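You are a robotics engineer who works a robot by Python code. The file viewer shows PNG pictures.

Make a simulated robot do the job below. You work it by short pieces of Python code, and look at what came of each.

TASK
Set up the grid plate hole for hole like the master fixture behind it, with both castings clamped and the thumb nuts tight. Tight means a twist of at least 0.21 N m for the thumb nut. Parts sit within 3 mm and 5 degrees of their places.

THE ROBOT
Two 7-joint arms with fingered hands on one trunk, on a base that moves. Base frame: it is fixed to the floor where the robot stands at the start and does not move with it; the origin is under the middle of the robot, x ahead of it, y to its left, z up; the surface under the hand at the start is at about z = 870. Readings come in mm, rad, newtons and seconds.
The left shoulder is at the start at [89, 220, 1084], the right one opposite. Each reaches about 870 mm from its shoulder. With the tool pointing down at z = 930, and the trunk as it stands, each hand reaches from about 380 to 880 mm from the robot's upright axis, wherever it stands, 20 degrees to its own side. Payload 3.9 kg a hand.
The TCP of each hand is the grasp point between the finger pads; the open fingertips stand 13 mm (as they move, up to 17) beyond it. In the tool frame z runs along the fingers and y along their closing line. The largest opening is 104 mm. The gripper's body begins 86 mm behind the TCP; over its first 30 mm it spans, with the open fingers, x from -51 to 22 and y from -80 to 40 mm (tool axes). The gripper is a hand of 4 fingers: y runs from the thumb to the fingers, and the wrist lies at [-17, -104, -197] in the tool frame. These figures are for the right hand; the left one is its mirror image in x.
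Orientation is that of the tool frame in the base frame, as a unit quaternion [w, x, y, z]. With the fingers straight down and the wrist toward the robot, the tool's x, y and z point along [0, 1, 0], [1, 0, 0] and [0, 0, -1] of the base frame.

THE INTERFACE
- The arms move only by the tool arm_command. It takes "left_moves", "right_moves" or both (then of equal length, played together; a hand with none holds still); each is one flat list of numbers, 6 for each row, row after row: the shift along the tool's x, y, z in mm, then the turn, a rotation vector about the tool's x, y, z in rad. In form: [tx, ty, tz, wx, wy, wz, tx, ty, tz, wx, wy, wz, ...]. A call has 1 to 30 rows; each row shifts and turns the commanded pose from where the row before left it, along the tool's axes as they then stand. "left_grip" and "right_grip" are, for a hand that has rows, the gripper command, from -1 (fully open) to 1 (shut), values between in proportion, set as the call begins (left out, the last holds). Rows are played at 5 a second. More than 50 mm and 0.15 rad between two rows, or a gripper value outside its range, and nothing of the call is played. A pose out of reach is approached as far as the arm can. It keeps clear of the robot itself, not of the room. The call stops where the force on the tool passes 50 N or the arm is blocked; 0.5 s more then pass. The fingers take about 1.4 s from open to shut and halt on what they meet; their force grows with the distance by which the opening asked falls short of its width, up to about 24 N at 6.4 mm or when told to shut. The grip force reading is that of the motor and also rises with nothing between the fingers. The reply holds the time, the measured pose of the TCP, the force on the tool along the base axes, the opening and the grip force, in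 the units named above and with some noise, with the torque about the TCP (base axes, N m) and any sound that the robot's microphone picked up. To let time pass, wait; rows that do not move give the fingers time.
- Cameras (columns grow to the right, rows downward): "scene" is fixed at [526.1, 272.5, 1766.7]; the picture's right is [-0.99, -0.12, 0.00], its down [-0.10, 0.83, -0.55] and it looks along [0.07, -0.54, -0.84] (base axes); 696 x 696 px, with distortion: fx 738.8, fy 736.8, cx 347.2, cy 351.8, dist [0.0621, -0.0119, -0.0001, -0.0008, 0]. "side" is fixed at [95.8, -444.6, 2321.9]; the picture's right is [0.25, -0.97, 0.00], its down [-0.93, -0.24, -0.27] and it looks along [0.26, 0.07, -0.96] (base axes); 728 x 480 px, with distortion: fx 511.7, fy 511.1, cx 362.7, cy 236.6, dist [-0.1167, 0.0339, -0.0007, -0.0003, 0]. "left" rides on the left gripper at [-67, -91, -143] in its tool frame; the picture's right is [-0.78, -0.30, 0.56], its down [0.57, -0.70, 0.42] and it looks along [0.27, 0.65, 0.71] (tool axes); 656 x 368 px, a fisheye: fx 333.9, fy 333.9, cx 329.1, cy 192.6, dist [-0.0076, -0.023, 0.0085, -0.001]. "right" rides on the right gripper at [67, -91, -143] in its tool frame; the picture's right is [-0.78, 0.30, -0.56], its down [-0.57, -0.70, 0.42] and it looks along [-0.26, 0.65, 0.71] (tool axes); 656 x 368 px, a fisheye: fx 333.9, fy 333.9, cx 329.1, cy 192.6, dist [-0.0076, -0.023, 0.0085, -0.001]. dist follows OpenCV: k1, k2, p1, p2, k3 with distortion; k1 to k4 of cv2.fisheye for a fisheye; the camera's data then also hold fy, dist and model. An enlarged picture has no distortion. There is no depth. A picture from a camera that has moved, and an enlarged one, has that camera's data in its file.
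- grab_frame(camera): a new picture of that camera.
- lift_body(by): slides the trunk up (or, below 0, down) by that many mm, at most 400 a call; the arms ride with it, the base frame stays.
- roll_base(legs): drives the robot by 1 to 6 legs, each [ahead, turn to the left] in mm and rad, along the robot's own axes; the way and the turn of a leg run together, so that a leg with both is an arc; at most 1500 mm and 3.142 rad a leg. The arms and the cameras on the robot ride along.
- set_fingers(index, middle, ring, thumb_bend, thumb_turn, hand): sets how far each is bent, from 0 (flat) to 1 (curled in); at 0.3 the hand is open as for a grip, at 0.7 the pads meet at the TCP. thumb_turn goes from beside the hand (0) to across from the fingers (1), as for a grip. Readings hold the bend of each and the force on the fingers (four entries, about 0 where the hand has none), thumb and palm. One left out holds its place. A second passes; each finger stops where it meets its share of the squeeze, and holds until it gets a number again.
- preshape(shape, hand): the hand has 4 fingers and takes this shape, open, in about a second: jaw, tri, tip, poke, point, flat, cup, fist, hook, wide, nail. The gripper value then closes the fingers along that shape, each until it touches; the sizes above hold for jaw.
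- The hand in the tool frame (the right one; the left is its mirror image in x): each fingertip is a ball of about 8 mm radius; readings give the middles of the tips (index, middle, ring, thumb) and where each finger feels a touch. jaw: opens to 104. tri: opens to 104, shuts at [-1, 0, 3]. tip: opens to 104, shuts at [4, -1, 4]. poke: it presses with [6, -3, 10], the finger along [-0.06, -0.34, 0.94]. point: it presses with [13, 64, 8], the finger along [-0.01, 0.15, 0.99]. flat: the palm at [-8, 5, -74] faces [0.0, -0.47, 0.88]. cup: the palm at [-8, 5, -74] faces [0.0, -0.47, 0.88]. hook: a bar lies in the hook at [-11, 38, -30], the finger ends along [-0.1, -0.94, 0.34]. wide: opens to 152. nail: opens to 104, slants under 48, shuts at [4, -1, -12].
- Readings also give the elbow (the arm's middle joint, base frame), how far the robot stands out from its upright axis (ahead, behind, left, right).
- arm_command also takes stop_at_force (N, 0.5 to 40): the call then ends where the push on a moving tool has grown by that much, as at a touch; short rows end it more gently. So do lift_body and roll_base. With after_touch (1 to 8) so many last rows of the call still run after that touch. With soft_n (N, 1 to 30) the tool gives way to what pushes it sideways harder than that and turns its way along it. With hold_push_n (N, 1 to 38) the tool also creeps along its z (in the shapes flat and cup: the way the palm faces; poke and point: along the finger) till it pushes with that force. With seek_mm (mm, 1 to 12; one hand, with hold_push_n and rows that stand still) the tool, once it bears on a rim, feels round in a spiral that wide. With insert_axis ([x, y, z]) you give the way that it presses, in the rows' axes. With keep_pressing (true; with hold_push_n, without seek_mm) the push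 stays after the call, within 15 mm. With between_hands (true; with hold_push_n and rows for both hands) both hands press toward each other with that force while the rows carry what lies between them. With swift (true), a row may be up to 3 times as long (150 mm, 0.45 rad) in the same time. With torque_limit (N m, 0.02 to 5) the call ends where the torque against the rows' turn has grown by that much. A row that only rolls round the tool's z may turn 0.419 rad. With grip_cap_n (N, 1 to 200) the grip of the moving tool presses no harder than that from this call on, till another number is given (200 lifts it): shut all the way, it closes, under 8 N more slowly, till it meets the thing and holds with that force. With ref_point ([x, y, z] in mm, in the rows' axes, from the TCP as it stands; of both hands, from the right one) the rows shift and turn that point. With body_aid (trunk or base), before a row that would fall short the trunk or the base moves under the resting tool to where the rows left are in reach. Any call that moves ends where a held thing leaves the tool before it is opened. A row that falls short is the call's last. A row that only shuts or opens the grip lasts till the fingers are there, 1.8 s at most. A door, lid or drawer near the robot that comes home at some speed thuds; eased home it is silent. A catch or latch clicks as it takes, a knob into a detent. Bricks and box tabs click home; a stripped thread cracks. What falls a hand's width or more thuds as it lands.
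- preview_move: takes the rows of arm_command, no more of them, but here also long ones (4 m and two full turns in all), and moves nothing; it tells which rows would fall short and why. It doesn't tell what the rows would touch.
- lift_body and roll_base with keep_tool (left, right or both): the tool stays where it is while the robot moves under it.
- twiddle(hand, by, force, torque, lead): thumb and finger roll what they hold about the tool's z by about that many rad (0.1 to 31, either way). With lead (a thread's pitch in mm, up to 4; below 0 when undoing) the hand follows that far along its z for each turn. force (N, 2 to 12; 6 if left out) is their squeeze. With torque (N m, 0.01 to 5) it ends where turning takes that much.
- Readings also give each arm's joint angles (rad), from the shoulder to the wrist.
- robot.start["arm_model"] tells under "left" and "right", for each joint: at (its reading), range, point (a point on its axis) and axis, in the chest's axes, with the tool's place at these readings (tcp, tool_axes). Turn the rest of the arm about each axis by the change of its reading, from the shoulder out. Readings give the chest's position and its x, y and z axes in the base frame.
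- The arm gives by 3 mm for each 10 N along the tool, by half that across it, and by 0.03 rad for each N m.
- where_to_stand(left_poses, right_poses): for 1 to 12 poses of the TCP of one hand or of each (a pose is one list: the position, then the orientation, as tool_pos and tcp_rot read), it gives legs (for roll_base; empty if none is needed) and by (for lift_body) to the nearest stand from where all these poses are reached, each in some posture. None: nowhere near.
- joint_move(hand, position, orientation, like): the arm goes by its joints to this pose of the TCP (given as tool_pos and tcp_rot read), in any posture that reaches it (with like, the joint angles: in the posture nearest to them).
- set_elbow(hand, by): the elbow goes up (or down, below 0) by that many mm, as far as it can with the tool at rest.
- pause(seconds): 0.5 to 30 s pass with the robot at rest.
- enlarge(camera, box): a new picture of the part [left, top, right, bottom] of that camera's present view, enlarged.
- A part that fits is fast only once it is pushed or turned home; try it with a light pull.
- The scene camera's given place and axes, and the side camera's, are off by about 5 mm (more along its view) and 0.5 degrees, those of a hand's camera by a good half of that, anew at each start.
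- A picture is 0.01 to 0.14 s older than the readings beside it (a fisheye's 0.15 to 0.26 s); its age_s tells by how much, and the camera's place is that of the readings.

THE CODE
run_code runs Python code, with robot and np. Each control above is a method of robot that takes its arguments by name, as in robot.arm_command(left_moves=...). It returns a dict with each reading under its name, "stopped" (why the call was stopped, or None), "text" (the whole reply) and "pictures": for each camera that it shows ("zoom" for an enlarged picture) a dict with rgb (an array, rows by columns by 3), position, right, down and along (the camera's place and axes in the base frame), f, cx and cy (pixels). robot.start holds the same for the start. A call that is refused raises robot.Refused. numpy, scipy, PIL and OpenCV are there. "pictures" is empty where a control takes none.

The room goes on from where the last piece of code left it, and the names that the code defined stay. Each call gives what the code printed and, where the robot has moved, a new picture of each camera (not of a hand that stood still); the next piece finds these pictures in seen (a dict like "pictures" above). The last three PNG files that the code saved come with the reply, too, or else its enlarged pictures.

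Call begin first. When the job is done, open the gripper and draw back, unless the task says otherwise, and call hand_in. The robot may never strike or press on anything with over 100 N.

Request:
begin()

```text
The code runs in /workdir/runs/start0.
clock: 0.0
left_tool_pos: [586.8, 191.1, 1109.6]
left_tcp_rot: [0.0, 0.707, 0.707, 0.0]
left_wrist_force: [0.8, 0.0, 0.7]
left_moment: [0.01, 0.01, 0.0]
left_finger_gap: 103.7
left_grip_force: 0.1
left_shape: jaw
left_bend: [0.3, 0.3, 0.3, 0.3, 0.98]
left_finger forces: [0.0, 0.0, 0.1, 0.0, 0.0, 0.1]
left_fingertips: [[-11.8, 59.3, 3.8], [10.8, 60.0, 4.1], [34.6, 59.8, 0.8], [-0.1, -60.8, 0.8]]
left_joint angles: [1.145, 0.963, -0.41, 1.937, 1.073, -1.883, 0.869]
left_elbow: [316.0, 399.9, 1065.6]
right_tool_pos: [446.7, -551.2, 1161.7]
right_tcp_rot: [0.0, 0.708, 0.707, 0.001]
right_wrist_force: [-0.1, -0.3, 0.3]
right_moment: [-0.02, 0.02, -0.04]
right_finger_gap: 103.6
right_grip_force: 0.1
right_shape: jaw
right_bend: [0.3, 0.3, 0.3, 0.3, 0.98]
right_finger forces: [0.0, 0.0, 0.1, 0.1, 0.1, 0.0]
right_fingertips: [[12.1, 58.8, 3.6], [-9.9, 59.6, 3.6], [-35.1, 58.6, 0.0], [-0.5, -59.9, 0.5]]
right_joint angles: [-0.03, 1.669, 0.784, 1.6, 1.656, -1.676, 0.093]
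right_elbow: [90.2, -508.7, 1119.7]
trunk travel left (down, up): [-525.0, 415.0]
robot x, y, heading: [-1.3, 1.5, -0.001]
stands out: [664.0, 235.0, 481.0, 605.0]
chest position: [0.6, -0.2, 1072.1]
chest axes: [[1.0, 0.0, -0.0002], [0.0, 1.0, 0.0001], [0.0002, -0.0001, 1.0]]
at 0 s; pictures: scene, right, left, side
```

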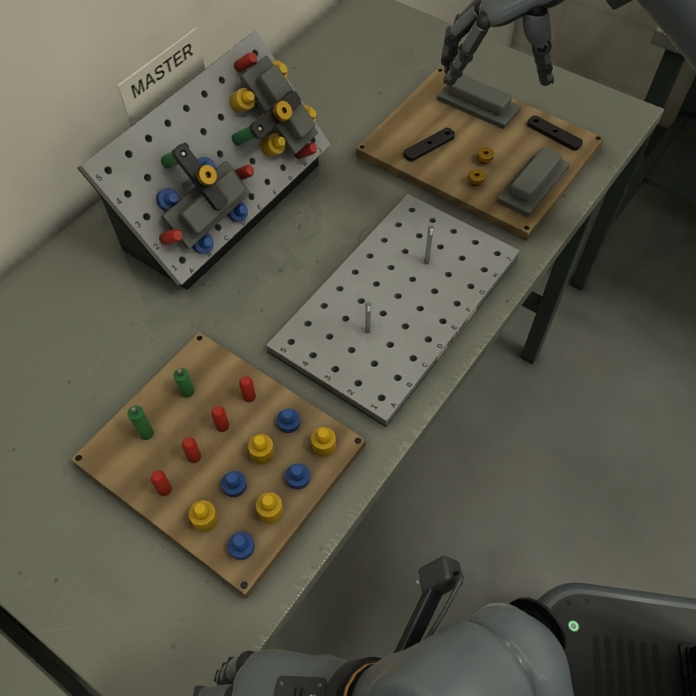

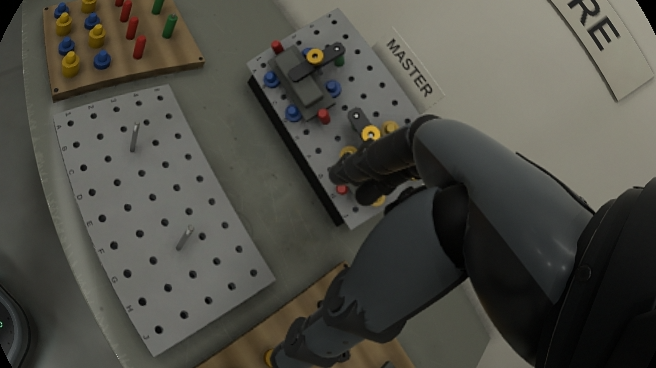

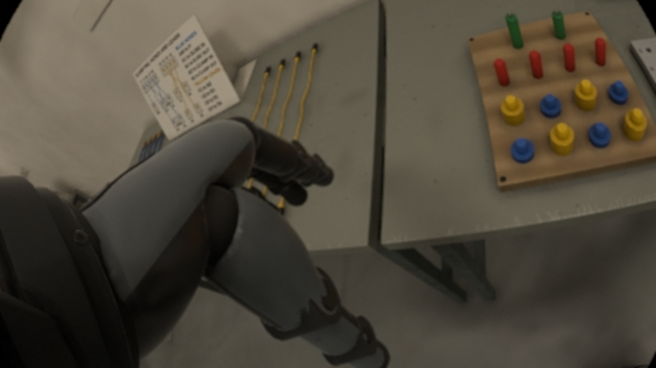

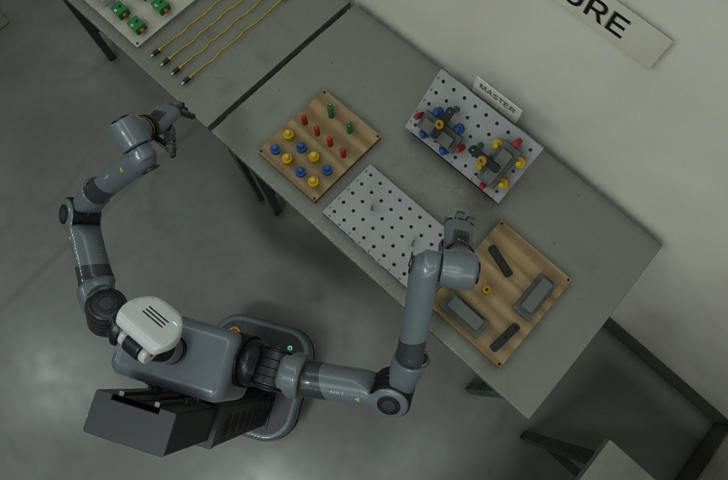

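```python
import numpy as np, cv2, json
from PIL import Image
print(robot.start.keys())
for k,v in robot.start['pictures'].items():
    print(k,{a:b for a,b in v.items() if a!='rgb'})
print(robot.start['arm_model'])
r=robot.enlarge(camera='scene',box=[70,20,340,290])
r=robot.enlarge(camera='scene',box=[255,175,525,445])
r=robot.enlarge(camera='scene',box=[60,320,370,610])
```

```text
dict_keys(['stopped', 'text', 'clock', 'left_tool_pos', 'left_tcp_rot', 'left_wrist_force', 'left_moment', 'left_finger_gap', 'left_grip_force', 'left_shape', 'left_bend', 'left_finger forces', 'left_fingertips', 'left_joint angles', 'left_elbow', 'right_tool_pos', 'right_tcp_rot', 'right_wrist_force', 'right_moment', 'right_finger_gap', 'right_grip_force', 'right_shape', 'right_bend', 'right_finger forces', 'right_fingertips', 'right_joint angles', 'right_elbow', 'trunk travel left (down, up)', 'robot x, y, heading', 'stands out', 'chest position', 'chest axes', 'pictures', 'arm_model'])
scene {'position': array([ 526.1,  272.5, 1766.7]), 'right': array([-0.9922, -0.125 ,  0.    ]), 'down': array([-0.1046,  0.8301, -0.5477]), 'along': array([ 0.0685, -0.5434, -0.8367]), 'f': 738.8, 'cx': 347.2, 'cy': 351.8, 'fy': 736.8, 'dist': array([ 0.0621, -0.0119, -0.0001, -0.0008,  0.    ]), 'model': 'radial', 'age_s': 0.077}
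right {'position': array([ 356.9, -485.9, 1305.2]), 'right': array([ 0.2961, -0.7759,  0.5571]), 'down': array([-0.7017, -0.5724, -0.4243]), 'along': array([ 0.6481, -0.2653, -0.7139]), 'f': 333.9, 'cx': 329.1, 'cy': 192.6, 'fy': 333.9, 'dist': array([-0.0076, -0.023 ,  0.0085, -0.001 ]), 'model': 'fisheye', 'age_s': 0.202}
left {'position': array([ 494.7,  124.8, 1251. ]), 'right': array([-0.2944, -0.7756, -0.5585]), 'down': array([-0.7018,  0.5721, -0.4245]), 'along': array([ 0.6487,  0.2669, -0.7126]), 'f': 333.9, 'cx': 329.1, 'cy': 192.6, 'fy': 333.9, 'dist': array([-0.0076, -0.023 ,  0.0085, -0.001 ]), 'model': 'fisheye', 'age_s': 0.256}
side {'position': array([  95.8, -444.6, 2321.9]), 'right': array([ 0.25  , -0.9683,  0.    ]), 'down': array([-0.9321, -0.2406, -0.2706]), 'along': array([ 0.262 ,  0.0676, -0.9627]), 'f': 511.7, 'cx': 362.7, 'cy': 236.6, 'fy': 511.1, 'dist': array([-0.1167,  0.0339, -0.0007, -0.0003,  0.    ]), 'model': 'radial', 'age_s': 0.073}
{'left': {'at': [1.14529, 0.96412, -0.40928, 1.93697, 1.07303, -1.88286, 0.87005], 'range': [[-1.15192, 2.96706], [-0.40143, 2.56563], [-2.56563, 2.56563], [0.03491, 2.51327], [-2.86234, 2.86234], [-2.00713, 2.00713], [-3.00197, 3.00197]], 'point': [[69.8, 153.6, 0.1], [88.5, 219.6, 11.6], [150.8, 279.0, 0.5], [313.9, 402.3, -7.4], [373.5, 336.5, 62.6], [481.9, 207.6, 233.3], [515.0, 207.6, 189.4]], 'axis': [[0.0, -0.9554, -0.2954], [0.4127, -0.2691, 0.8702], [-0.7172, -0.6849, 0.1283], [0.3509, -0.5141, -0.7827], [-0.3053, 0.7274, -0.6146], [-0.6103, -0.6449, -0.4601], [-0.602, 0.0, 0.7985]], 'slides': [False, False, False, False, False, False, False], 'tcp': [586.4, 190.8, 36.8], 'tool_axes': [[-0.0001, 1.0, -0.0001], [1.0, 0.0001, 0.0002], [0.0002, -0.0001, -1.0]]}, 'right': {'at': [-0.03054, 1.66906, 0.78453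, 1.60029, 1.65684, -1.67499, 0.09233], 'range': [[-1.15192, 2.96706], [-0.40143, 2.56563], [-2.56563, 2.56563], [0.03491, 2.51327], [-2.86234, 2.86234], [-2.00713, 2.00713], [-3.00197, 3.00197]], 'point': [[69.8, -153.4, 0.1], [69.2, -222.9, 0.1], [68.7, -309.3, 8.6], [89.1, -508.8, 48.9], [169.0, -528.3, 126.4], [342.4, -568.3, 287.3], [375.5, -568.3, 243.3]], 'axis': [[0.0, -0.9553, 0.2956], [-0.9995, 0.009, 0.0289], [-0.0061, -0.9951, 0.0983], [-0.6852, 0.0757, 0.7244], [0.7282, 0.0923, 0.6791], [0.0742, -0.9957, 0.0557], [0.6018, 0.0002, -0.7986]], 'slides': [False, False, False, False, False, False, False], 'tcp': [446.8, -551.4, 90.7], 'tool_axes': [[-0.0006, 1.0, -0.0002], [1.0, 0.0006, 0.0], [0.0, -0.0002, -1.0]]}}
at 0 s; pictures: 002_zoom.png, 003_zoom.png, 004_zoom.png
```

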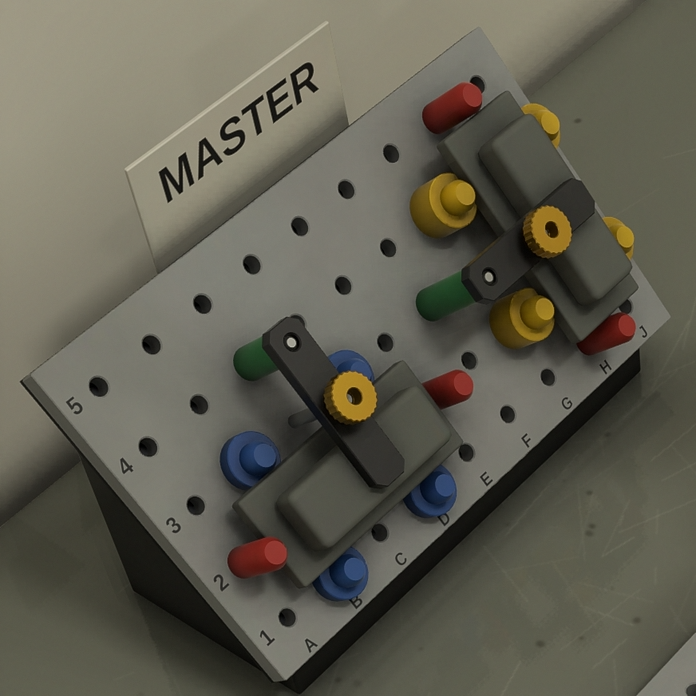

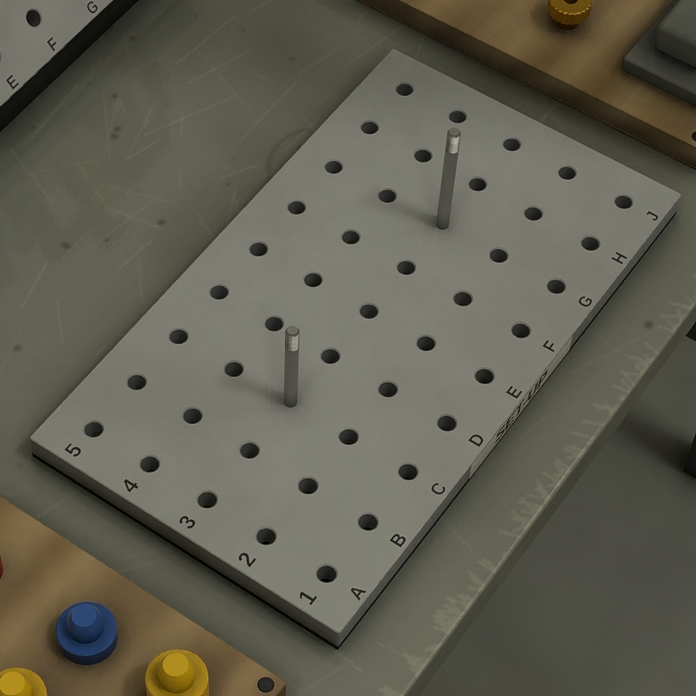

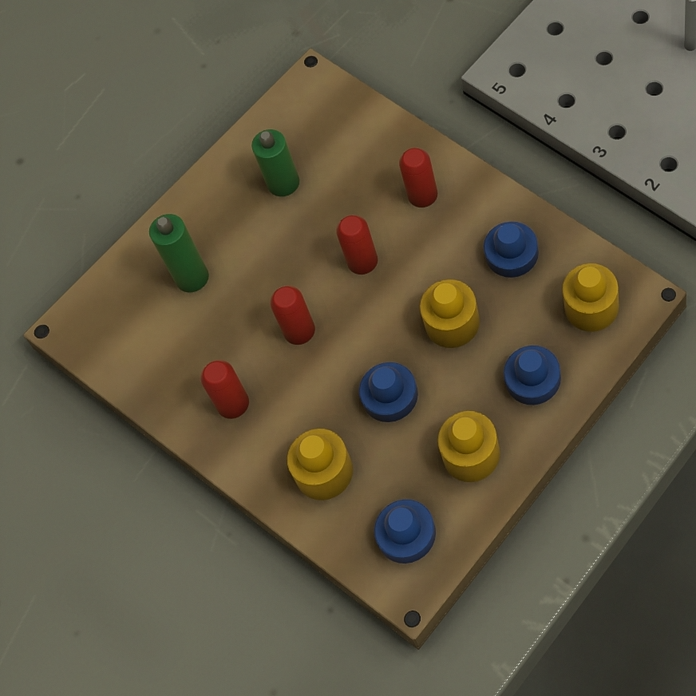

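```python
r=robot.enlarge(camera='scene',box=[350,30,610,290])
r=robot.enlarge(camera='side',box=[395,60,555,210])
r=robot.enlarge(camera='right',box=[230,0,450,240])
```

```text
at 0 s; pictures: 005_zoom.png, 006_zoom.png, 007_zoom.png
```

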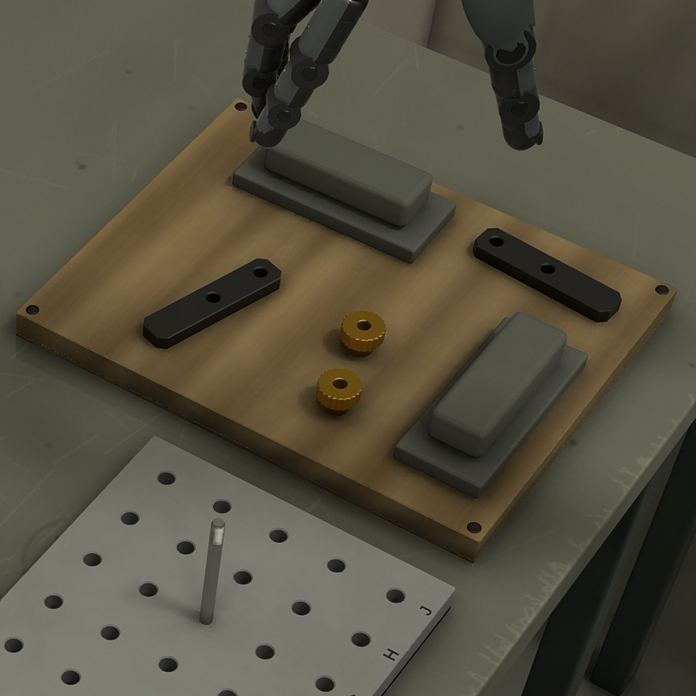

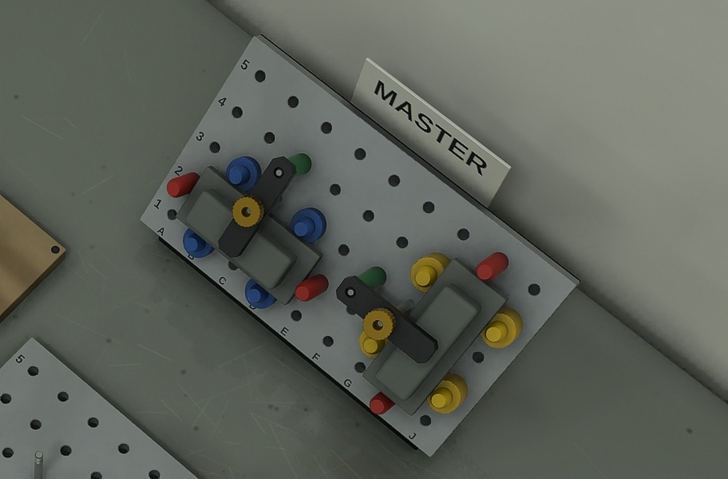

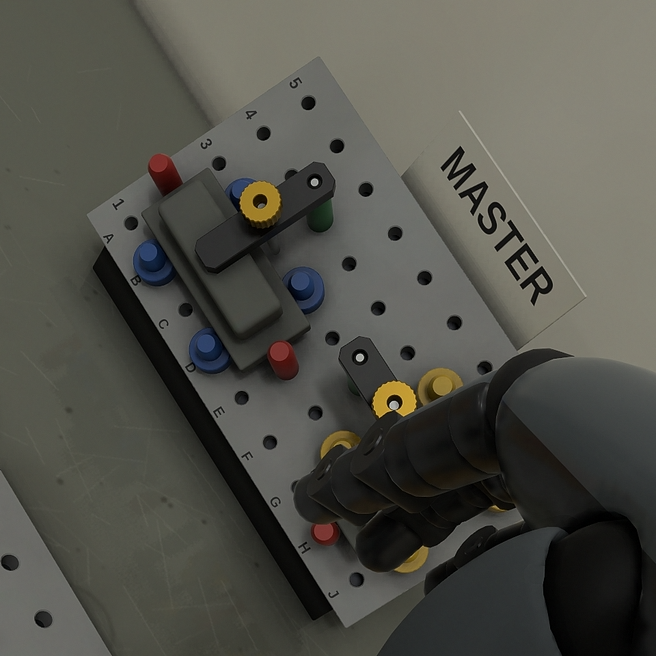

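```python
from scipy.spatial.transform import Rotation as Rot
from scipy.optimize import least_squares
np.set_printoptions(precision=2,suppress=True,linewidth=150)
def camR(p): 
    M=np.array([p['right'],p['down'],p['along']],float)
    u,s,vt=np.linalg.svd(M); return u@vt
def proj(p,X):
    X=np.atleast_2d(np.array(X,float)); c=(X-p['position'])@camR(p).T
    x=c[:,0]/c[:,2]; y=c[:,1]/c[:,2]
    d=p.get('dist'); fy=p.get('fy',p['f'])
    if d is not None and p.get('model')=='fisheye':
        r=np.hypot(c[:,0],c[:,1]); th=np.arctan2(r,c[:,2]); td=th*(1+d[0]*th**2+d[1]*th**4+d[2]*th**6+d[3]*th**8)
        x=c[:,0]/np.maximum(r,1e-9)*td; y=c[:,1]/np.maximum(r,1e-9)*td
    elif d is not None:
        r2=x*x+y*y; k=1+d[0]*r2+d[1]*r2**2+d[4]*r2**3
        x,y=x*k+2*d[2]*x*y+d[3]*(r2+2*x*x), y*k+d[2]*(r2+2*y*y)+2*d[3]*x*y
    return np.stack([p['f']*x+p['cx'],fy*y+p['cy']],1)
def ray(p,uv):
    uv=np.atleast_2d(np.array(uv,float)); d=p.get('dist'); fy=p.get('fy',p['f'])
    K=np.array([[p['f'],0,p['cx']],[0,fy,p['cy']],[0,0,1]])
    if d is not None and p.get('model')=='fisheye':
        n=cv2.fisheye.undistortPoints(uv[:,None,:],K,np.array(d))[:,0]
    elif d is not None:
        n=cv2.undistortPoints(uv[:,None,:],K,np.array(d))[:,0]
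    else: n=(uv-[p['cx'],p['cy']])/[p['f'],fy]
    v=np.c_[n,np.ones(len(n))]@camR(p); return v/np.linalg.norm(v,axis=1)[:,None]
def onz(p,uv,z):
    v=ray(p,uv); o=np.array(p['position']); return o+v*((z-o[2])/v[:,2])[:,None]
def tri(obs):
    A=np.zeros((3,3));b=np.zeros(3)
    for p,uv in obs:
        v=ray(p,uv)[0];M=np.eye(3)-np.outer(v,v);A+=M;b+=M@p['position']
    X=np.linalg.solve(A,b); return X,[np.linalg.norm(np.cross(X-p['position'],ray(p,uv)[0])) for p,uv in obs]
def zoom(cam,box):
    return robot.enlarge(camera=cam,box=[int(b) for b in box])['pictures']['zoom']
zs=zoom('scene',[255,175,525,445]); zr=zoom('right',[40,70,300,368]); zd=zoom('side',[310,150,460,300])
for z in (zs,zr,zd): print({a:b for a,b in z.items() if a!='rgb'},z['rgb'].shape)
```

```text
{'position': array([ 526.1,  272.5, 1766.7]), 'right': array([-0.99, -0.12,  0.  ]), 'down': array([-0.1 ,  0.83, -0.55]), 'along': array([ 0.07, -0.54, -0.84]), 'f': 1904.2, 'cx': 238.2, 'cy': 455.3, 'age_s': 0.077} (696, 696, 3)
{'position': array([ 356.9, -485.9, 1305.2]), 'right': array([ 0.3 , -0.78,  0.56]), 'down': array([-0.7 , -0.57, -0.42]), 'along': array([ 0.65, -0.27, -0.71]), 'f': 455.4, 'cx': 678.9, 'cy': 254.0, 'age_s': 0.202} (656, 656, 3)
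{'position': array([  95.8, -444.6, 2321.9]), 'right': array([ 0.25, -0.97,  0.  ]), 'down': array([-0.93, -0.24, -0.27]), 'along': array([ 0.26,  0.07, -0.96]), 'f': 1621.1, 'cx': 292.4, 'cy': 276.5, 'age_s': 0.073} (479, 728, 3)
at 0 s; pictures: 008_zoom.png, 009_zoom.png, 010_zoom.png
```

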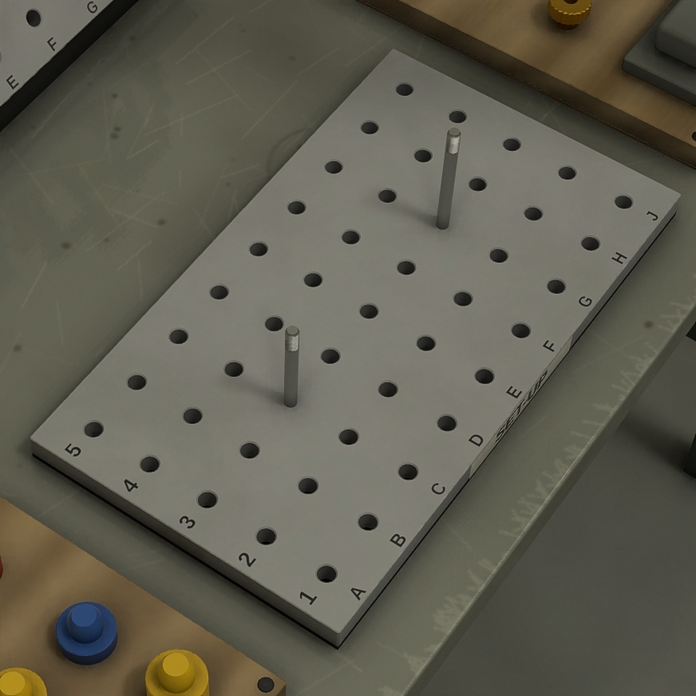

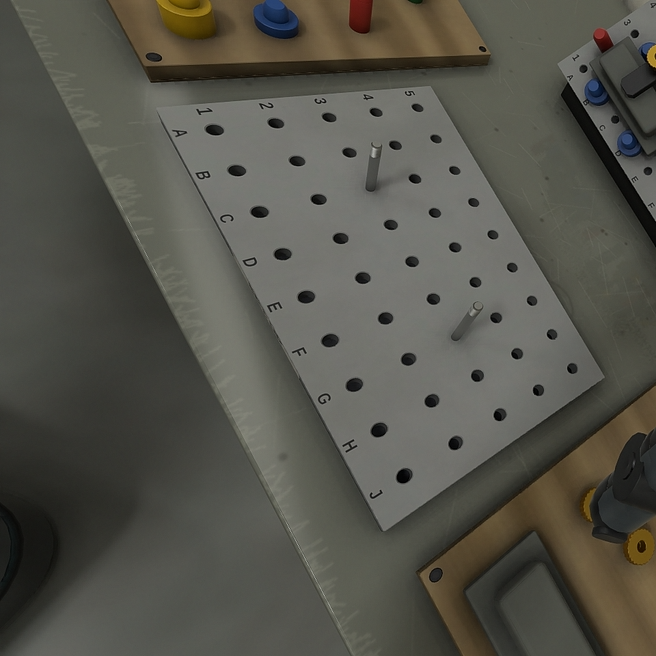

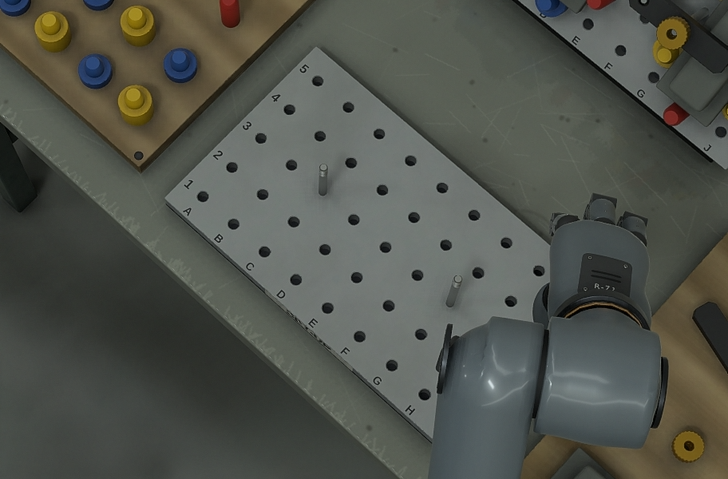

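```python
def blobs(img,thr=None,amin=15,amax=900):
    g=cv2.cvtColor(img,cv2.COLOR_RGB2GRAY).astype(np.float32)
    bg=cv2.medianBlur(g.astype(np.uint8),41).astype(np.float32)
    m=(g<bg*0.72).astype(np.uint8)
    cs,_=cv2.findContours(m,cv2.RETR_EXTERNAL,cv2.CHAIN_APPROX_NONE)
    out=[]
    for c in cs:
        a=cv2.contourArea(c)
        if amin<a<amax and len(c)>=8:
            h=cv2.convexHull(c); M=cv2.moments(h)
            if a/M['m00']>0.8: out.append([M['m10']/M['m00'],M['m01']/M['m00'],a])
    return np.array(out)
def gridobs(z,corn):
    src=np.array([k for k in corn],np.float32);dst=np.array([corn[k] for k in corn],np.float32)
    H,_=cv2.findHomography(src,dst); B=blobs(z['rgb']);o={}
    for i in range(9):
        for j in range(5):
            if (i,j) in((2,2),(6,2)):continue
            q=H@[i,j,1];q=q[:2]/q[2]; d=np.linalg.norm(B[:,:2]-q,axis=1)
            if d.min()<4:o[(i,j)]=B[d.argmin(),:2]
    return o
os_=gridobs(zs,{(0,0):(326,574),(8,0):(623,202),(0,4):(93,429),(8,4):(404,90)})
or_=gridobs(zr,{(0,0):(214,130),(8,0):(404,476),(0,4):(417,107),(8,4):(572,369)})
od_=gridobs(zd,{(0,0):(203,196),(7,0):(425,394),(0,4):(317,81),(7,4):(539,271)})
print(len(os_),len(or_),len(od_))
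def G(q,i,j):
    c,s=np.cos(q[3]),np.sin(q[3]); return np.array([q[0]+q[4]*(i*c-j*s),q[1]+q[4]*(i*s+j*c),q[2]])
def res(q):
    return np.concatenate([(proj(z,[G(q,*k) for k in o])-np.array(list(o.values()))).ravel() for z,o in((zs,os_),(zr,or_),(zd,od_))])
s=least_squares(res,[480,-330,880,-2.2,40]);print(s.x,np.degrees(s.x[3]),np.std(s.fun))
for z,o in((zs,os_),(zr,or_),(zd,od_)):
    for pitch in (40,):
        f=lambda q:(proj(z,[G(list(q)+[pitch],*k) for k in o])-np.array(list(o.values()))).ravel()
        t=least_squares(f,s.x[:4]);print(pitch,t.x,np.degrees(t.x[3]),np.std(t.fun))
```

```text
43 43 36
[ 544.88 -238.37  880.55   -2.07   39.41] -118.73182056320027 4.324517485958261
40 [ 541.92 -234.45  879.96   -2.07] -118.6180177969384 0.5996125262183263
40 [ 556.53 -232.09  871.58   -2.08] -119.08725432027983 0.223574745123796
40 [ 546.26 -240.55  869.06   -2.07] -118.35410087977351 0.1293333336715186
at 0 s; pictures: none, as the robot has not moved
```

```python
P0=robot.start['pictures']
hd=np.radians(-28.8)
U=np.array([np.cos(hd),np.sin(hd),0]);V=np.array([-np.sin(hd),np.cos(hd),0]);Z=np.array([0,0,1.])
def uv_(X): X=np.array(X);return np.stack([X@U,X@V,X@Z],-1)
pts={'rackFL':(244,585),'rackFR':(358,440),'rackBR':(199,338),'rackBL':(79,458),'brdFL':(527,227),'brdFR':(597,138),'brdBL':(362,146),'brdBR':(440,70),'edge1':(300,590),'edge2':(600,210)}
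for k,v in pts.items(): 
    X=onz(P0['scene'],v,880)[0];print(k,X,uv_(X))
print(uv_(G(s.x,0,0)),uv_(G(s.x,8,4)))
def Rdown(yaw):
    # tool y along heading yaw, z down
    y=np.array([np.cos(yaw),np.sin(yaw),0]);z=np.array([0,0,-1.]);return np.stack([np.cross(y,z),y,z],1)
def q_of(R): q=Rot.from_matrix(R).as_quat();return [q[3],q[0],q[1],q[2]]
def R_of(q): return Rot.from_quat([q[1],q[2],q[3],q[0]]).as_matrix()
poses=[]
for (u,v) in [(590,130),(590,310),(780,280),(600,50),(760,-260),(600,-260)]:
    poses.append(list(u*U+v*V+910*Z)+q_of(Rdown(hd)))
print(robot.where_to_stand(right_poses=poses)['text'])
```

```text
rackFL [678.26  39.36 880.  ] [575.4  361.24 880.  ]
rackFR [ 566.86 -165.79  880.  ] [576.61 127.81 880.  ]
rackBR [ 814.57 -300.32  880.  ] [858.49 129.25 880.  ]
rackBL [923.65 -95.73 880.  ] [855.52 361.08 880.  ]
brdFL [ 342.38 -577.53  880.  ] [ 578.26 -341.15  880.  ]
brdFR [ 221.5 -802.   880. ] [ 580.47 -596.09  880.  ]
brdBL [ 626.78 -733.68  880.  ] [ 902.7  -340.98  880.  ]
brdBR [ 504.29 -958.49  880.  ] [ 903.67 -596.99  880.  ]
edge1 [611.72  37.08 880.  ] [518.19 327.19 880.  ]
edge2 [ 225.44 -628.75  880.  ] [ 500.46 -442.38  880.  ]
[592.32  53.61 880.55] [ 750.33 -261.47  880.55]
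legs: [[0.0, 0.464], [167.7, 0.0], [0.0, -0.464]]
by: 0.0
at 0 s; pictures: scene, side
```

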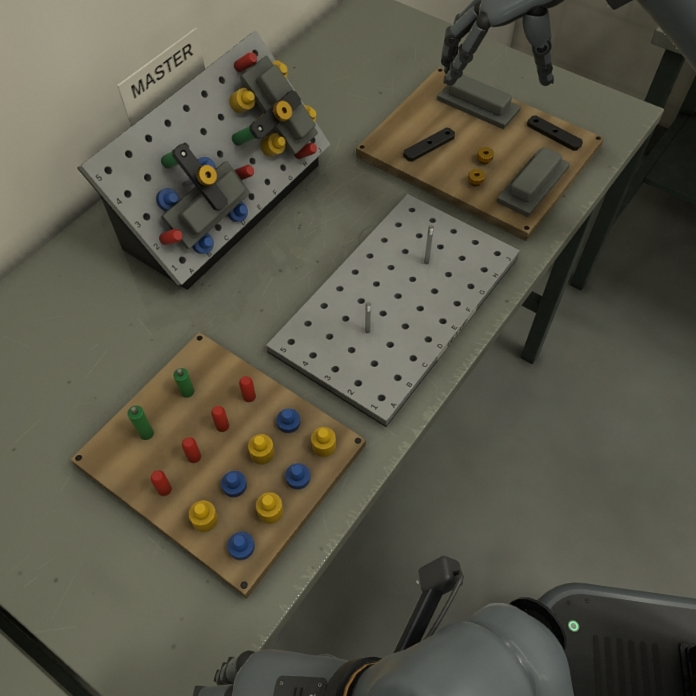

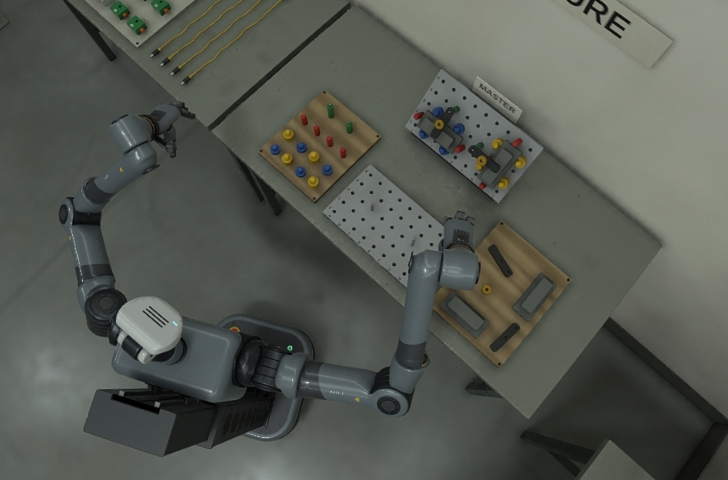

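```python
S={'r':robot.start}
def upd(r): S['r']=r; return r
def pose(h='right'):
    r=S['r'];return np.array(r[h+'_tool_pos'],float),R_of(r[h+'_tcp_rot'])
def brief(r=None,h='right'):
    r=r or S['r'];p=np.array(r[h+'_tool_pos']);R=R_of(r[h+'_tcp_rot'])
    print('t',r['clock'],'uvz',uv_(p),'yaw %.1f'%np.degrees(np.arctan2(R[1,1],R[0,1])-hd),'F',uv_(r[h+'_wrist_force']),'gap',r[h+'_finger_gap'],'gf',r[h+'_grip_force'],'ff',r[h+'_finger forces'],'stop',r['stopped'])
def W(u,v,z): return u*U+v*V+z*Z
def rows_to(p0,R0,p1,R1,step=40,astep=0.12,n=None):
    rv=Rot.from_matrix(R0.T@R1).as_rotvec(); d=np.array(p1)-p0
    n=n or max(1,int(np.ceil(max(np.linalg.norm(d)/step,np.linalg.norm(rv)/astep))))
    rows=[];R=R0
    for k in range(n):
        rows.append(list(R.T@d/n)+list(rv/n)); R=R@Rot.from_rotvec(rv/n).as_matrix()
    return rows
def flat(rows): return [float(x) for r in rows for x in r]
def cmd(rows,h='right',grip=None,**kw):
    a={h+'_moves':flat(rows)}
    if grip is not None:a[h+'_grip']=float(grip)
    return upd(robot.arm_command(**a,**kw))
def go(p,R=None,h='right',step=40,astep=0.12,grip=None,**kw):
    p0,R0=pose(h); R=R0 if R is None else R
    rows=rows_to(p0,R0,p,R,step,astep)
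    for i in range(0,len(rows),30):
        r=cmd(rows[i:i+30],h,grip,**kw)
        if r['stopped']: print('STOP',r['stopped']);break
    return r
def prev(p,R=None,h='right'):
    p0,R0=pose(h); R=R0 if R is None else R
    return robot.preview_move(**{h+'_moves':flat(rows_to(p0,R0,p,R,60,0.2))})['text']
r=upd(robot.roll_base(legs=[[0,0.464],[167.7,0],[0,-0.464]]));print(r['text'])
```

```text
clock: 4.5
left_tool_pos: [738.2, 265.7, 1108.5]
left_tcp_rot: [0.0, 0.708, 0.707, 0.0]
left_wrist_force: [0.2, -0.3, -0.2]
left_moment: [0.0, 0.0, -0.01]
left_finger_gap: 103.7
left_grip_force: 0.0
left_shape: jaw
left_bend: [0.3, 0.3, 0.3, 0.3, 0.98]
left_finger forces: [0.0, 0.0, 0.0, 0.0, 0.0, 0.0]
left_fingertips: [[-11.8, 59.3, 3.8], [10.8, 60.0, 4.1], [34.6, 59.8, 0.8], [-0.1, -60.8, 0.8]]
left_joint angles: [1.147, 0.963, -0.41, 1.936, 1.073, -1.883, 0.871]
left_elbow: [465.6, 475.8, 1062.7]
right_tool_pos: [597.9, -476.4, 1161.8]
right_tcp_rot: [0.0, 0.708, 0.707, 0.001]
right_wrist_force: [0.2, 0.6, -0.2]
right_moment: [0.02, 0.0, -0.03]
right_finger_gap: 103.7
right_grip_force: 0.0
right_shape: jaw
right_bend: [0.3, 0.3, 0.3, 0.3, 0.98]
right_finger forces: [0.0, 0.1, 0.0, 0.0, 0.1, 0.0]
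right_fingertips: [[12.1, 58.8, 3.6], [-9.9, 59.6, 3.6], [-35.0, 59.7, 0.4], [-0.5, -59.9, 0.5]]
right_joint angles: [-0.028, 1.67, 0.782, 1.599, 1.656, -1.676, 0.091]
right_elbow: [240.8, -435.4, 1122.9]
trunk travel left (down, up): [-525.0, 415.0]
robot x, y, heading: [153.1, 81.2, 0.002]
stands out: [664.0, 241.0, 481.0, 606.0]
chest position: [150.9, 75.5, 1072.5]
chest axes: [[1.0, -0.0011, 0.0], [0.0011, 1.0, 0.0005], [0.0, -0.0005, 1.0]]
at 4 s; pictures: scene, right, left, side
```

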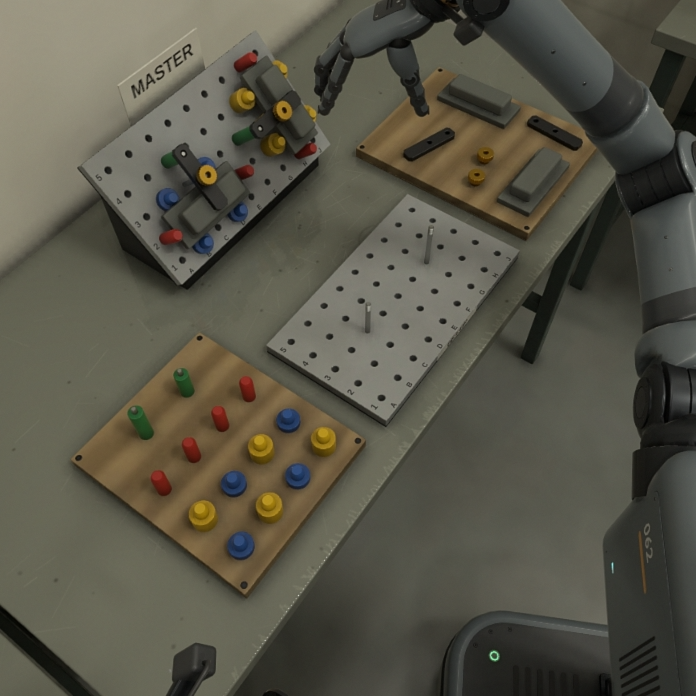

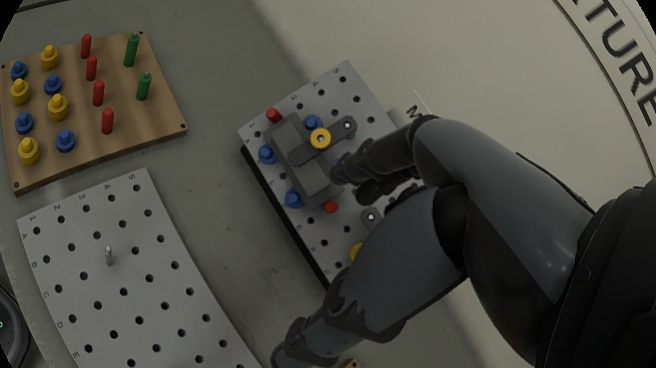

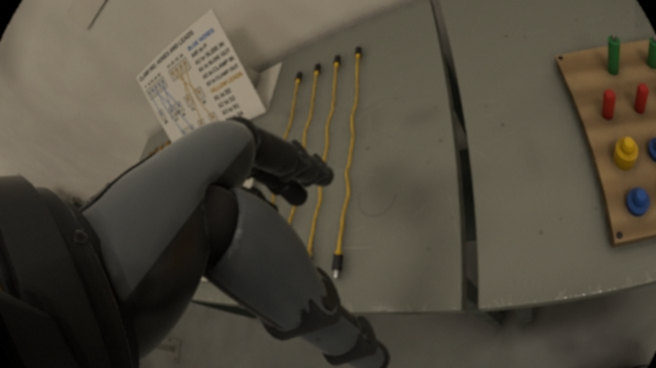

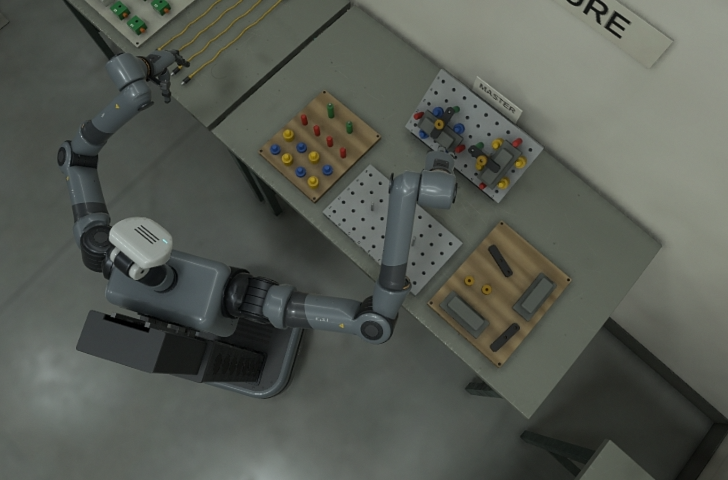

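```python
print(prev(W(640,-200,1060),Rdown(hd)))
r=go(W(640,-200,1100),Rdown(hd));brief()
for sh in ['tri','nail','tip']:
    r=upd(robot.preshape(shape=sh,hand='right'));print(sh,r['right_fingertips'],r['right_finger_gap'],r['right_bend'])
    for g in (-0.3,0.2,0.5,0.7,1):
        r=cmd([[0]*6]*2,grip=g); r=upd(robot.pause(seconds=0.7));print('  ',g,r['right_fingertips'],r['right_finger_gap'],r['right_bend'])
r=cmd([[0]*6],grip=0.3)
print(r['text'])
```

```text
every row is in reach
right fingertips at the last pose, as now bent (base frame): [[521.0, -502.0, 1058.0], [511.0, -522.0, 1057.0], [499.0, -543.0, 1062.0], [411.0, -455.0, 1061.0]]
t 6.0 uvz [ 635.46 -198.98 1101.2 ] yaw -0.4 F [ 0.14 -0.26  0.  ] gap 103.7 gf 0.0 ff [0.0, 0.1, 0.0, 0.0, 0.0, 0.1] stop None
tri [[12.1, 58.8, 3.6], [-9.9, 59.6, 3.6], [-30.0, -7.1, -50.3], [-0.5, -59.9, 0.5]] 103.8 [0.3, 0.3, 0.93, 0.3, 0.98]
   -0.3 [[11.8, 40.7, 4.2], [-11.8, 40.6, 4.1], [-30.1, -6.8, -53.5], [0.2, -42.7, 3.7]] 69.1 [0.44, 0.44, 0.95, 0.43, 0.99]
   0.2 [[9.2, 27.7, 3.9], [-11.3, 28.1, 3.7], [-30.1, -6.8, -53.5], [-0.5, -29.9, 2.7]] 41.5 [0.54, 0.55, 0.95, 0.54, 1.0]
   0.5 [[8.6, 21.6, 4.2], [-11.0, 21.0, 4.0], [-30.1, -6.8, -53.5], [0.3, -21.3, 2.8]] 26.1 [0.6, 0.6, 0.95, 0.6, 1.0]
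   0.7 [[8.6, 16.4, 4.1], [-10.8, 14.9, 4.1], [-30.1, -6.8, -53.5], [0.3, -16.2, 3.3]] 15.3 [0.64, 0.64, 0.95, 0.64, 1.0]
   1 [[6.7, 4.8, 4.0], [-11.0, 0.3, 2.0], [-29.9, -6.7, -63.6], [-0.2, -2.6, 1.4]] 0.0 [0.7, 0.72, 1.0, 0.72, 1.0]
nail [[12.0, 54.9, 4.0], [-11.0, -4.9, -44.2], [-30.0, -5.9, -55.0], [0.0, -57.1, 1.8]] 94.5 [0.33, 0.92, 0.96, 0.34, 0.98]
   -0.3 [[11.2, 41.5, 1.2], [-11.2, -4.3, -46.5], [-29.7, -7.3, -53.5], [0.3, -41.3, -0.5]] 67.3 [0.46, 0.93, 0.95, 0.4, 0.99]
   0.2 [[9.9, 28.0, -11.7], [-11.2, -4.3, -46.5], [-29.7, -7.3, -53.5], [0.5, -29.3, -12.2]] 41.8 [0.65, 0.93, 0.95, 0.43, 1.0]
   0.5 [[8.8, 20.1, -12.0], [-11.2, -4.3, -46.5], [-29.7, -7.3, -53.5], [1.8, -22.2, -12.7]] 26.7 [0.71, 0.93, 0.95, 0.5, 1.0]
   0.7 [[8.3, 14.1, -11.6], [-11.1, -3.3, -45.0], [-29.7, -7.3, -53.5], [2.1, -16.7, -12.7]] 15.7 [0.73, 0.93, 0.95, 0.5, 1.0]
   1 [[6.9, 1.9, -11.9], [-10.9, -3.7, -54.1], [-30.3, -6.7, -61.3], [-2.2, -5.2, -14.0]] 0.0 [0.77, 0.98, 1.0, 0.57, 1.0]
tip [[12.5, 57.9, 2.8], [-11.2, -4.3, -45.8], [-30.5, -6.5, -54.0], [0.3, -56.3, 1.8]] 92.1 [0.33, 0.93, 0.95, 0.34, 0.98]
   -0.3 [[10.9, 41.5, 5.6], [-11.2, -2.7, -45.6], [-29.9, -7.9, -53.7], [-0.3, -43.0, 3.1]] 72.6 [0.44, 0.93, 0.95, 0.42, 0.99]
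   0.2 [[9.2, 26.4, 4.3], [-11.2, -2.7, -45.6], [-29.7, -7.6, -53.7], [0.5, -30.2, 3.3]] 41.2 [0.55, 0.93, 0.95, 0.53, 1.0]
   0.5 [[8.1, 18.6, 4.0], [-11.4, -3.1, -45.8], [-29.7, -7.6, -53.7], [-0.6, -22.0, 2.9]] 24.8 [0.61, 0.93, 0.95, 0.61, 1.0]
   0.7 [[8.8, 14.0, 3.9], [-11.2, -2.8, -44.8], [-29.7, -7.6, -53.7], [0.0, -15.7, 3.5]] 15.2 [0.65, 0.93, 0.95, 0.65, 1.0]
   1 [[6.0, -3.0, 2.6], [-10.7, -1.6, -52.0], [-29.2, -6.1, -61.2], [-5.0, 0.2, 1.0]] 0.0 [0.72, 0.97, 1.0, 0.7, 1.0]
clock: 42.1
left_tool_pos: [738.5, 265.7, 1108.3]
left_tcp_rot: [0.0, 0.708, 0.707, 0.0]
left_wrist_force: [-0.2, -0.1, -1.2]
left_mean force: [0.19, -0.06, 0.05]
left_moment: [-0.01, 0.0, 0.0]
left_finger_gap: 103.7
left_grip_force: 0.0
left_shape: jaw
left_bend: [0.3, 0.3, 0.3, 0.3, 0.98]
left_finger forces: [0.0, 0.1, 0.1, 0.1, 0.0, 0.0]
left_fingertips: [[-11.8, 59.3, 3.8], [10.8, 60.0, 4.1], [34.6, 59.8, 0.8], [-0.1, -60.8, 0.8]]
left_joint angles: [1.15, 0.962, -0.41, 1.934, 1.073, -1.885, 0.869]
left_elbow: [466.6, 475.7, 1065.3]
right_tool_pos: [462.0, -483.3, 1101.6]
right_tcp_rot: [0.001, 0.861, 0.509, -0.002]
right_wrist_force: [0.2, 0.4, -0.2]
right_mean force: [0.1, 0.06, -0.16]
right_moment: [0.04, 0.02, 0.02]
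right_finger_gap: 37.0
right_grip_force: 0.0
right_shape: tip
right_bend: [0.56, 0.93, 0.95, 0.55, 1.0]
right_finger forces: [0.0, 0.0, 0.0, 0.0, 0.0, 0.0]
right_fingertips: [[9.3, 24.6, 3.8], [-11.0, -2.6, -46.1], [-30.0, -6.8, -54.0], [0.3, -26.9, 1.4]]
right_joint angles: [-0.552, 1.248, 1.36, 2.157, 1.396, -1.859, 0.534]
right_elbow: [135.2, -424.5, 1026.4]
right joints allow a turn about the tool's z of: [0.873, -1.745]
trunk travel left (down, up): [-525.0, 415.0]
robot x, y, heading: [153.1, 81.2, 0.002]
stands out: [664.0, 241.0, 481.0, 615.0]
chest position: [151.4, 76.1, 1071.0]
chest axes: [[1.0, -0.0017, -0.0001], [0.0017, 1.0, 0.0001], [0.0001, -0.0001, 1.0]]
at 42 s; pictures: scene, right, side
```

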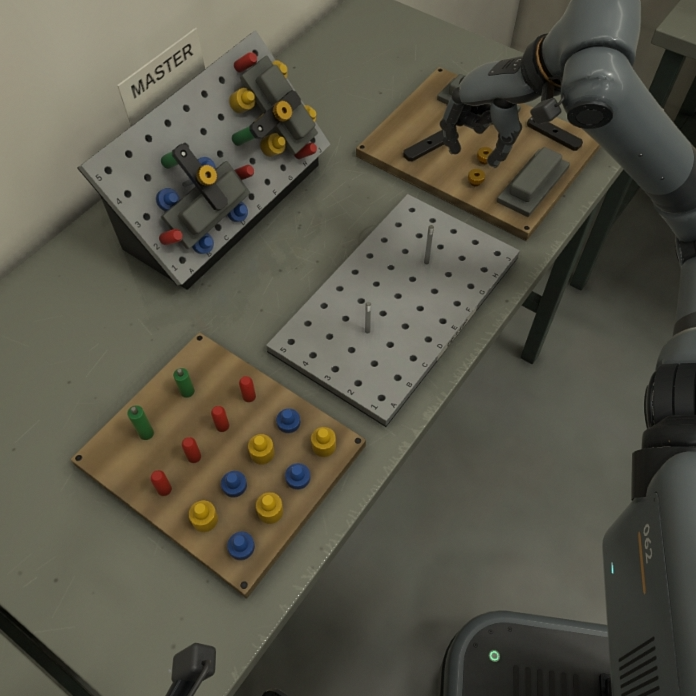

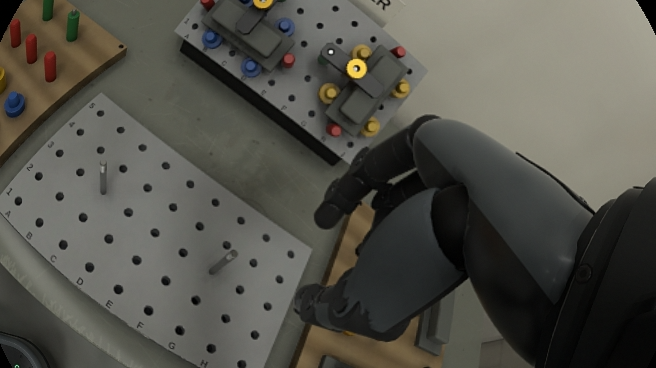

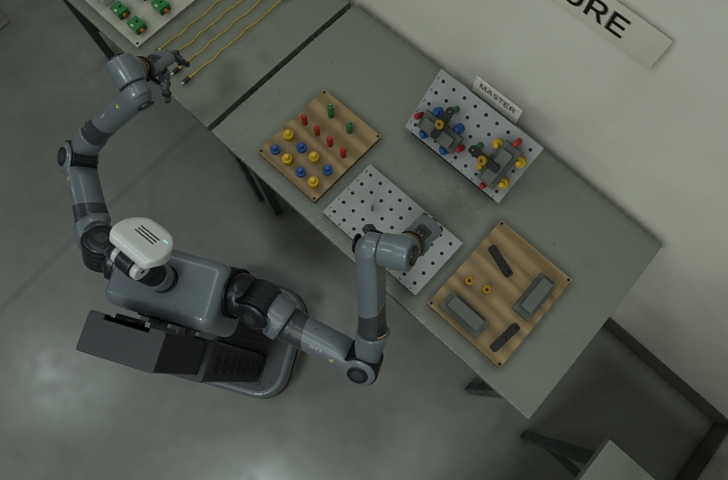

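```python
def Ry(deg): return Rdown(hd+np.radians(deg))
def settle(t=0.5): return upd(robot.pause(seconds=t))
def gop(p,R=None,tol=0.6,it=3,**kw):
    R=pose()[1] if R is None else R
    r=go(p,R,**kw)
    if r['stopped']: return r
    for k in range(it):
        settle(); p0,R0=pose()
        if np.linalg.norm(p0-p)<tol and Rot.from_matrix(R0.T@R).magnitude()<0.006: break
        r=go(p,R)
        if r['stopped']: return r
    return S['r']
CAL=[]
def snap(box=(0,0,656,368),cam='right'):
    r=robot.enlarge(camera=cam,box=[int(b) for b in box]); z=r['pictures']['zoom']
    if 'right_tool_pos' in r: z['tp']=np.array(r['right_tool_pos']); z['tR']=R_of(r['right_tcp_rot'])
    return z
def frame(cam='right'):
    r=robot.grab_frame(camera=cam); z=r['pictures'][cam]
    if 'right_tool_pos' in r: z['tp']=np.array(r['right_tool_pos']); z['tR']=R_of(r['right_tcp_rot'])
    return z
for (u,v,z,y) in [(660,-200,1050,0),(700,-120,1000,0),(680,-20,1000,0),(680,-150,1000,30),(700,-60,1040,50),(640,-180,1000,-35),(700,-220,1000,10)]:
    r=go(W(u,v,z),Ry(y));brief();settle(0.8);brief()
    f=frame();zz=snap((0,30,330,368));CAL.append((f,zz,S['r']))
    print(S['r']['right_joint angles'], 'tp' in f)
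```

```text
t 43.0 uvz [ 660.76 -200.36 1050.6 ] yaw -0.0 F [-0.74 -0.52  0.4 ] gap 37.6 gf 0.1 ff [0.0, 0.0, 0.0, 0.0, 0.1, 0.0] stop None
t 43.8 uvz [ 660.48 -200.28 1050.9 ] yaw -0.0 F [-0.22 -0.01 -0.7 ] gap 37.6 gf 0.1 ff [0.0, 0.0, 0.0, 0.1, 0.0, 0.1] stop None
[-0.651, 1.178, 1.258, 2.192, 1.325, -1.679, 0.524] False
t 44.9 uvz [ 702.65 -120.05  999.5 ] yaw -0.1 F [ 0.46 -0.21  0.  ] gap 37.6 gf 0.1 ff [0.0, 0.1, 0.0, 0.0, 0.1, 0.1] stop None
t 45.7 uvz [ 702.92 -120.13  999.7 ] yaw -0.0 F [0.31 0.06 0.2 ] gap 37.6 gf 0.0 ff [0.0, 0.0, 0.1, 0.0, 0.1, 0.0] stop None
[-0.642, 1.3, 0.974, 2.243, 1.204, -1.484, 0.759] False
t 46.8 uvz [678.81 -19.61 998.3 ] yaw -0.1 F [ 0.32 -0.17  0.5 ] gap 37.6 gf 0.0 ff [0.0, 0.0, 0.0, 0.0, 0.1, 0.1] stop None
t 47.6 uvz [678.99 -19.73 998.4 ] yaw -0.1 F [-0.42  0.34  0.  ] gap 37.6 gf 0.1 ff [0.0, 0.0, 0.1, 0.0, 0.0, 0.0] stop None
[-0.602, 1.496, 0.876, 2.389, 1.213, -1.496, 1.091] False
t 49.0 uvz [ 680.03 -149.48 1000.4 ] yaw 30.4 F [-0.23  0.21 -0.7 ] gap 37.6 gf 0.0 ff [0.1, 0.0, 0.0, 0.0, 0.0, 0.0] stop None
t 49.8 uvz [ 680.07 -149.35 1000.4 ] yaw 30.3 F [ 0.28 -0.3  -0.1 ] gap 37.6 gf 0.0 ff [0.1, 0.0, 0.0, 0.0, 0.0, 0.0] stop None
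[-0.593, 1.175, 1.098, 2.131, 1.538, -1.499, 0.068] False
t 50.8 uvz [ 699.1   -57.98 1039.6 ] yaw 50.1 F [-0.01  0.22  0.  ] gap 37.6 gf 0.1 ff [0.1, 0.0, 0.0, 0.0, 0.0, 0.0] stop None
t 51.6 uvz [ 699.13  -59.9  1039.1 ] yaw 49.9 F [ 0.97 -0.72  0.5 ] gap 37.6 gf 0.1 ff [0.0, 0.0, 0.0, 0.2, 0.0, 0.0] stop None
[-0.45, 1.456, 0.972, 2.009, 1.789, -1.454, -0.075] False
t 54.6 uvz [ 640.87 -180.37 1000.2 ] yaw -34.8 F [-0.78  0.6   0.5 ] gap 37.6 gf 0.1 ff [0.0, 0.1, 0.0, 0.1, 0.0, 0.0] stop None
t 55.4 uvz [ 640.9  -180.24 1000.3 ] yaw -34.7 F [ 0.04  0.14 -0.5 ] gap 37.6 gf 0.1 ff [0.0, 0.0, 0.0, 0.0, 0.1, 0.0] stop None
[-0.784, 1.199, 1.108, 2.402, 1.042, -1.806, 1.262] False
t 57.2 uvz [ 699.45 -219.26 1001.6 ] yaw 10.0 F [0.3  0.28 0.  ] gap 37.6 gf 0.1 ff [0.0, 0.1, 0.0, 0.0, 0.0, 0.0] stop None
t 58.0 uvz [ 699.22 -219.27 1001.8 ] yaw 9.7 F [0.03 0.36 0.  ] gap 37.6 gf 0.1 ff [0.1, 0.1, 0.0, 0.1, 0.0, 0.0] stop None
[-0.677, 1.178, 1.131, 2.042, 1.363, -1.471, 0.271] False
at 58 s; pictures: scene, right, side, 071_zoom.png, 075_zoom.png, 079_zoom.png
```

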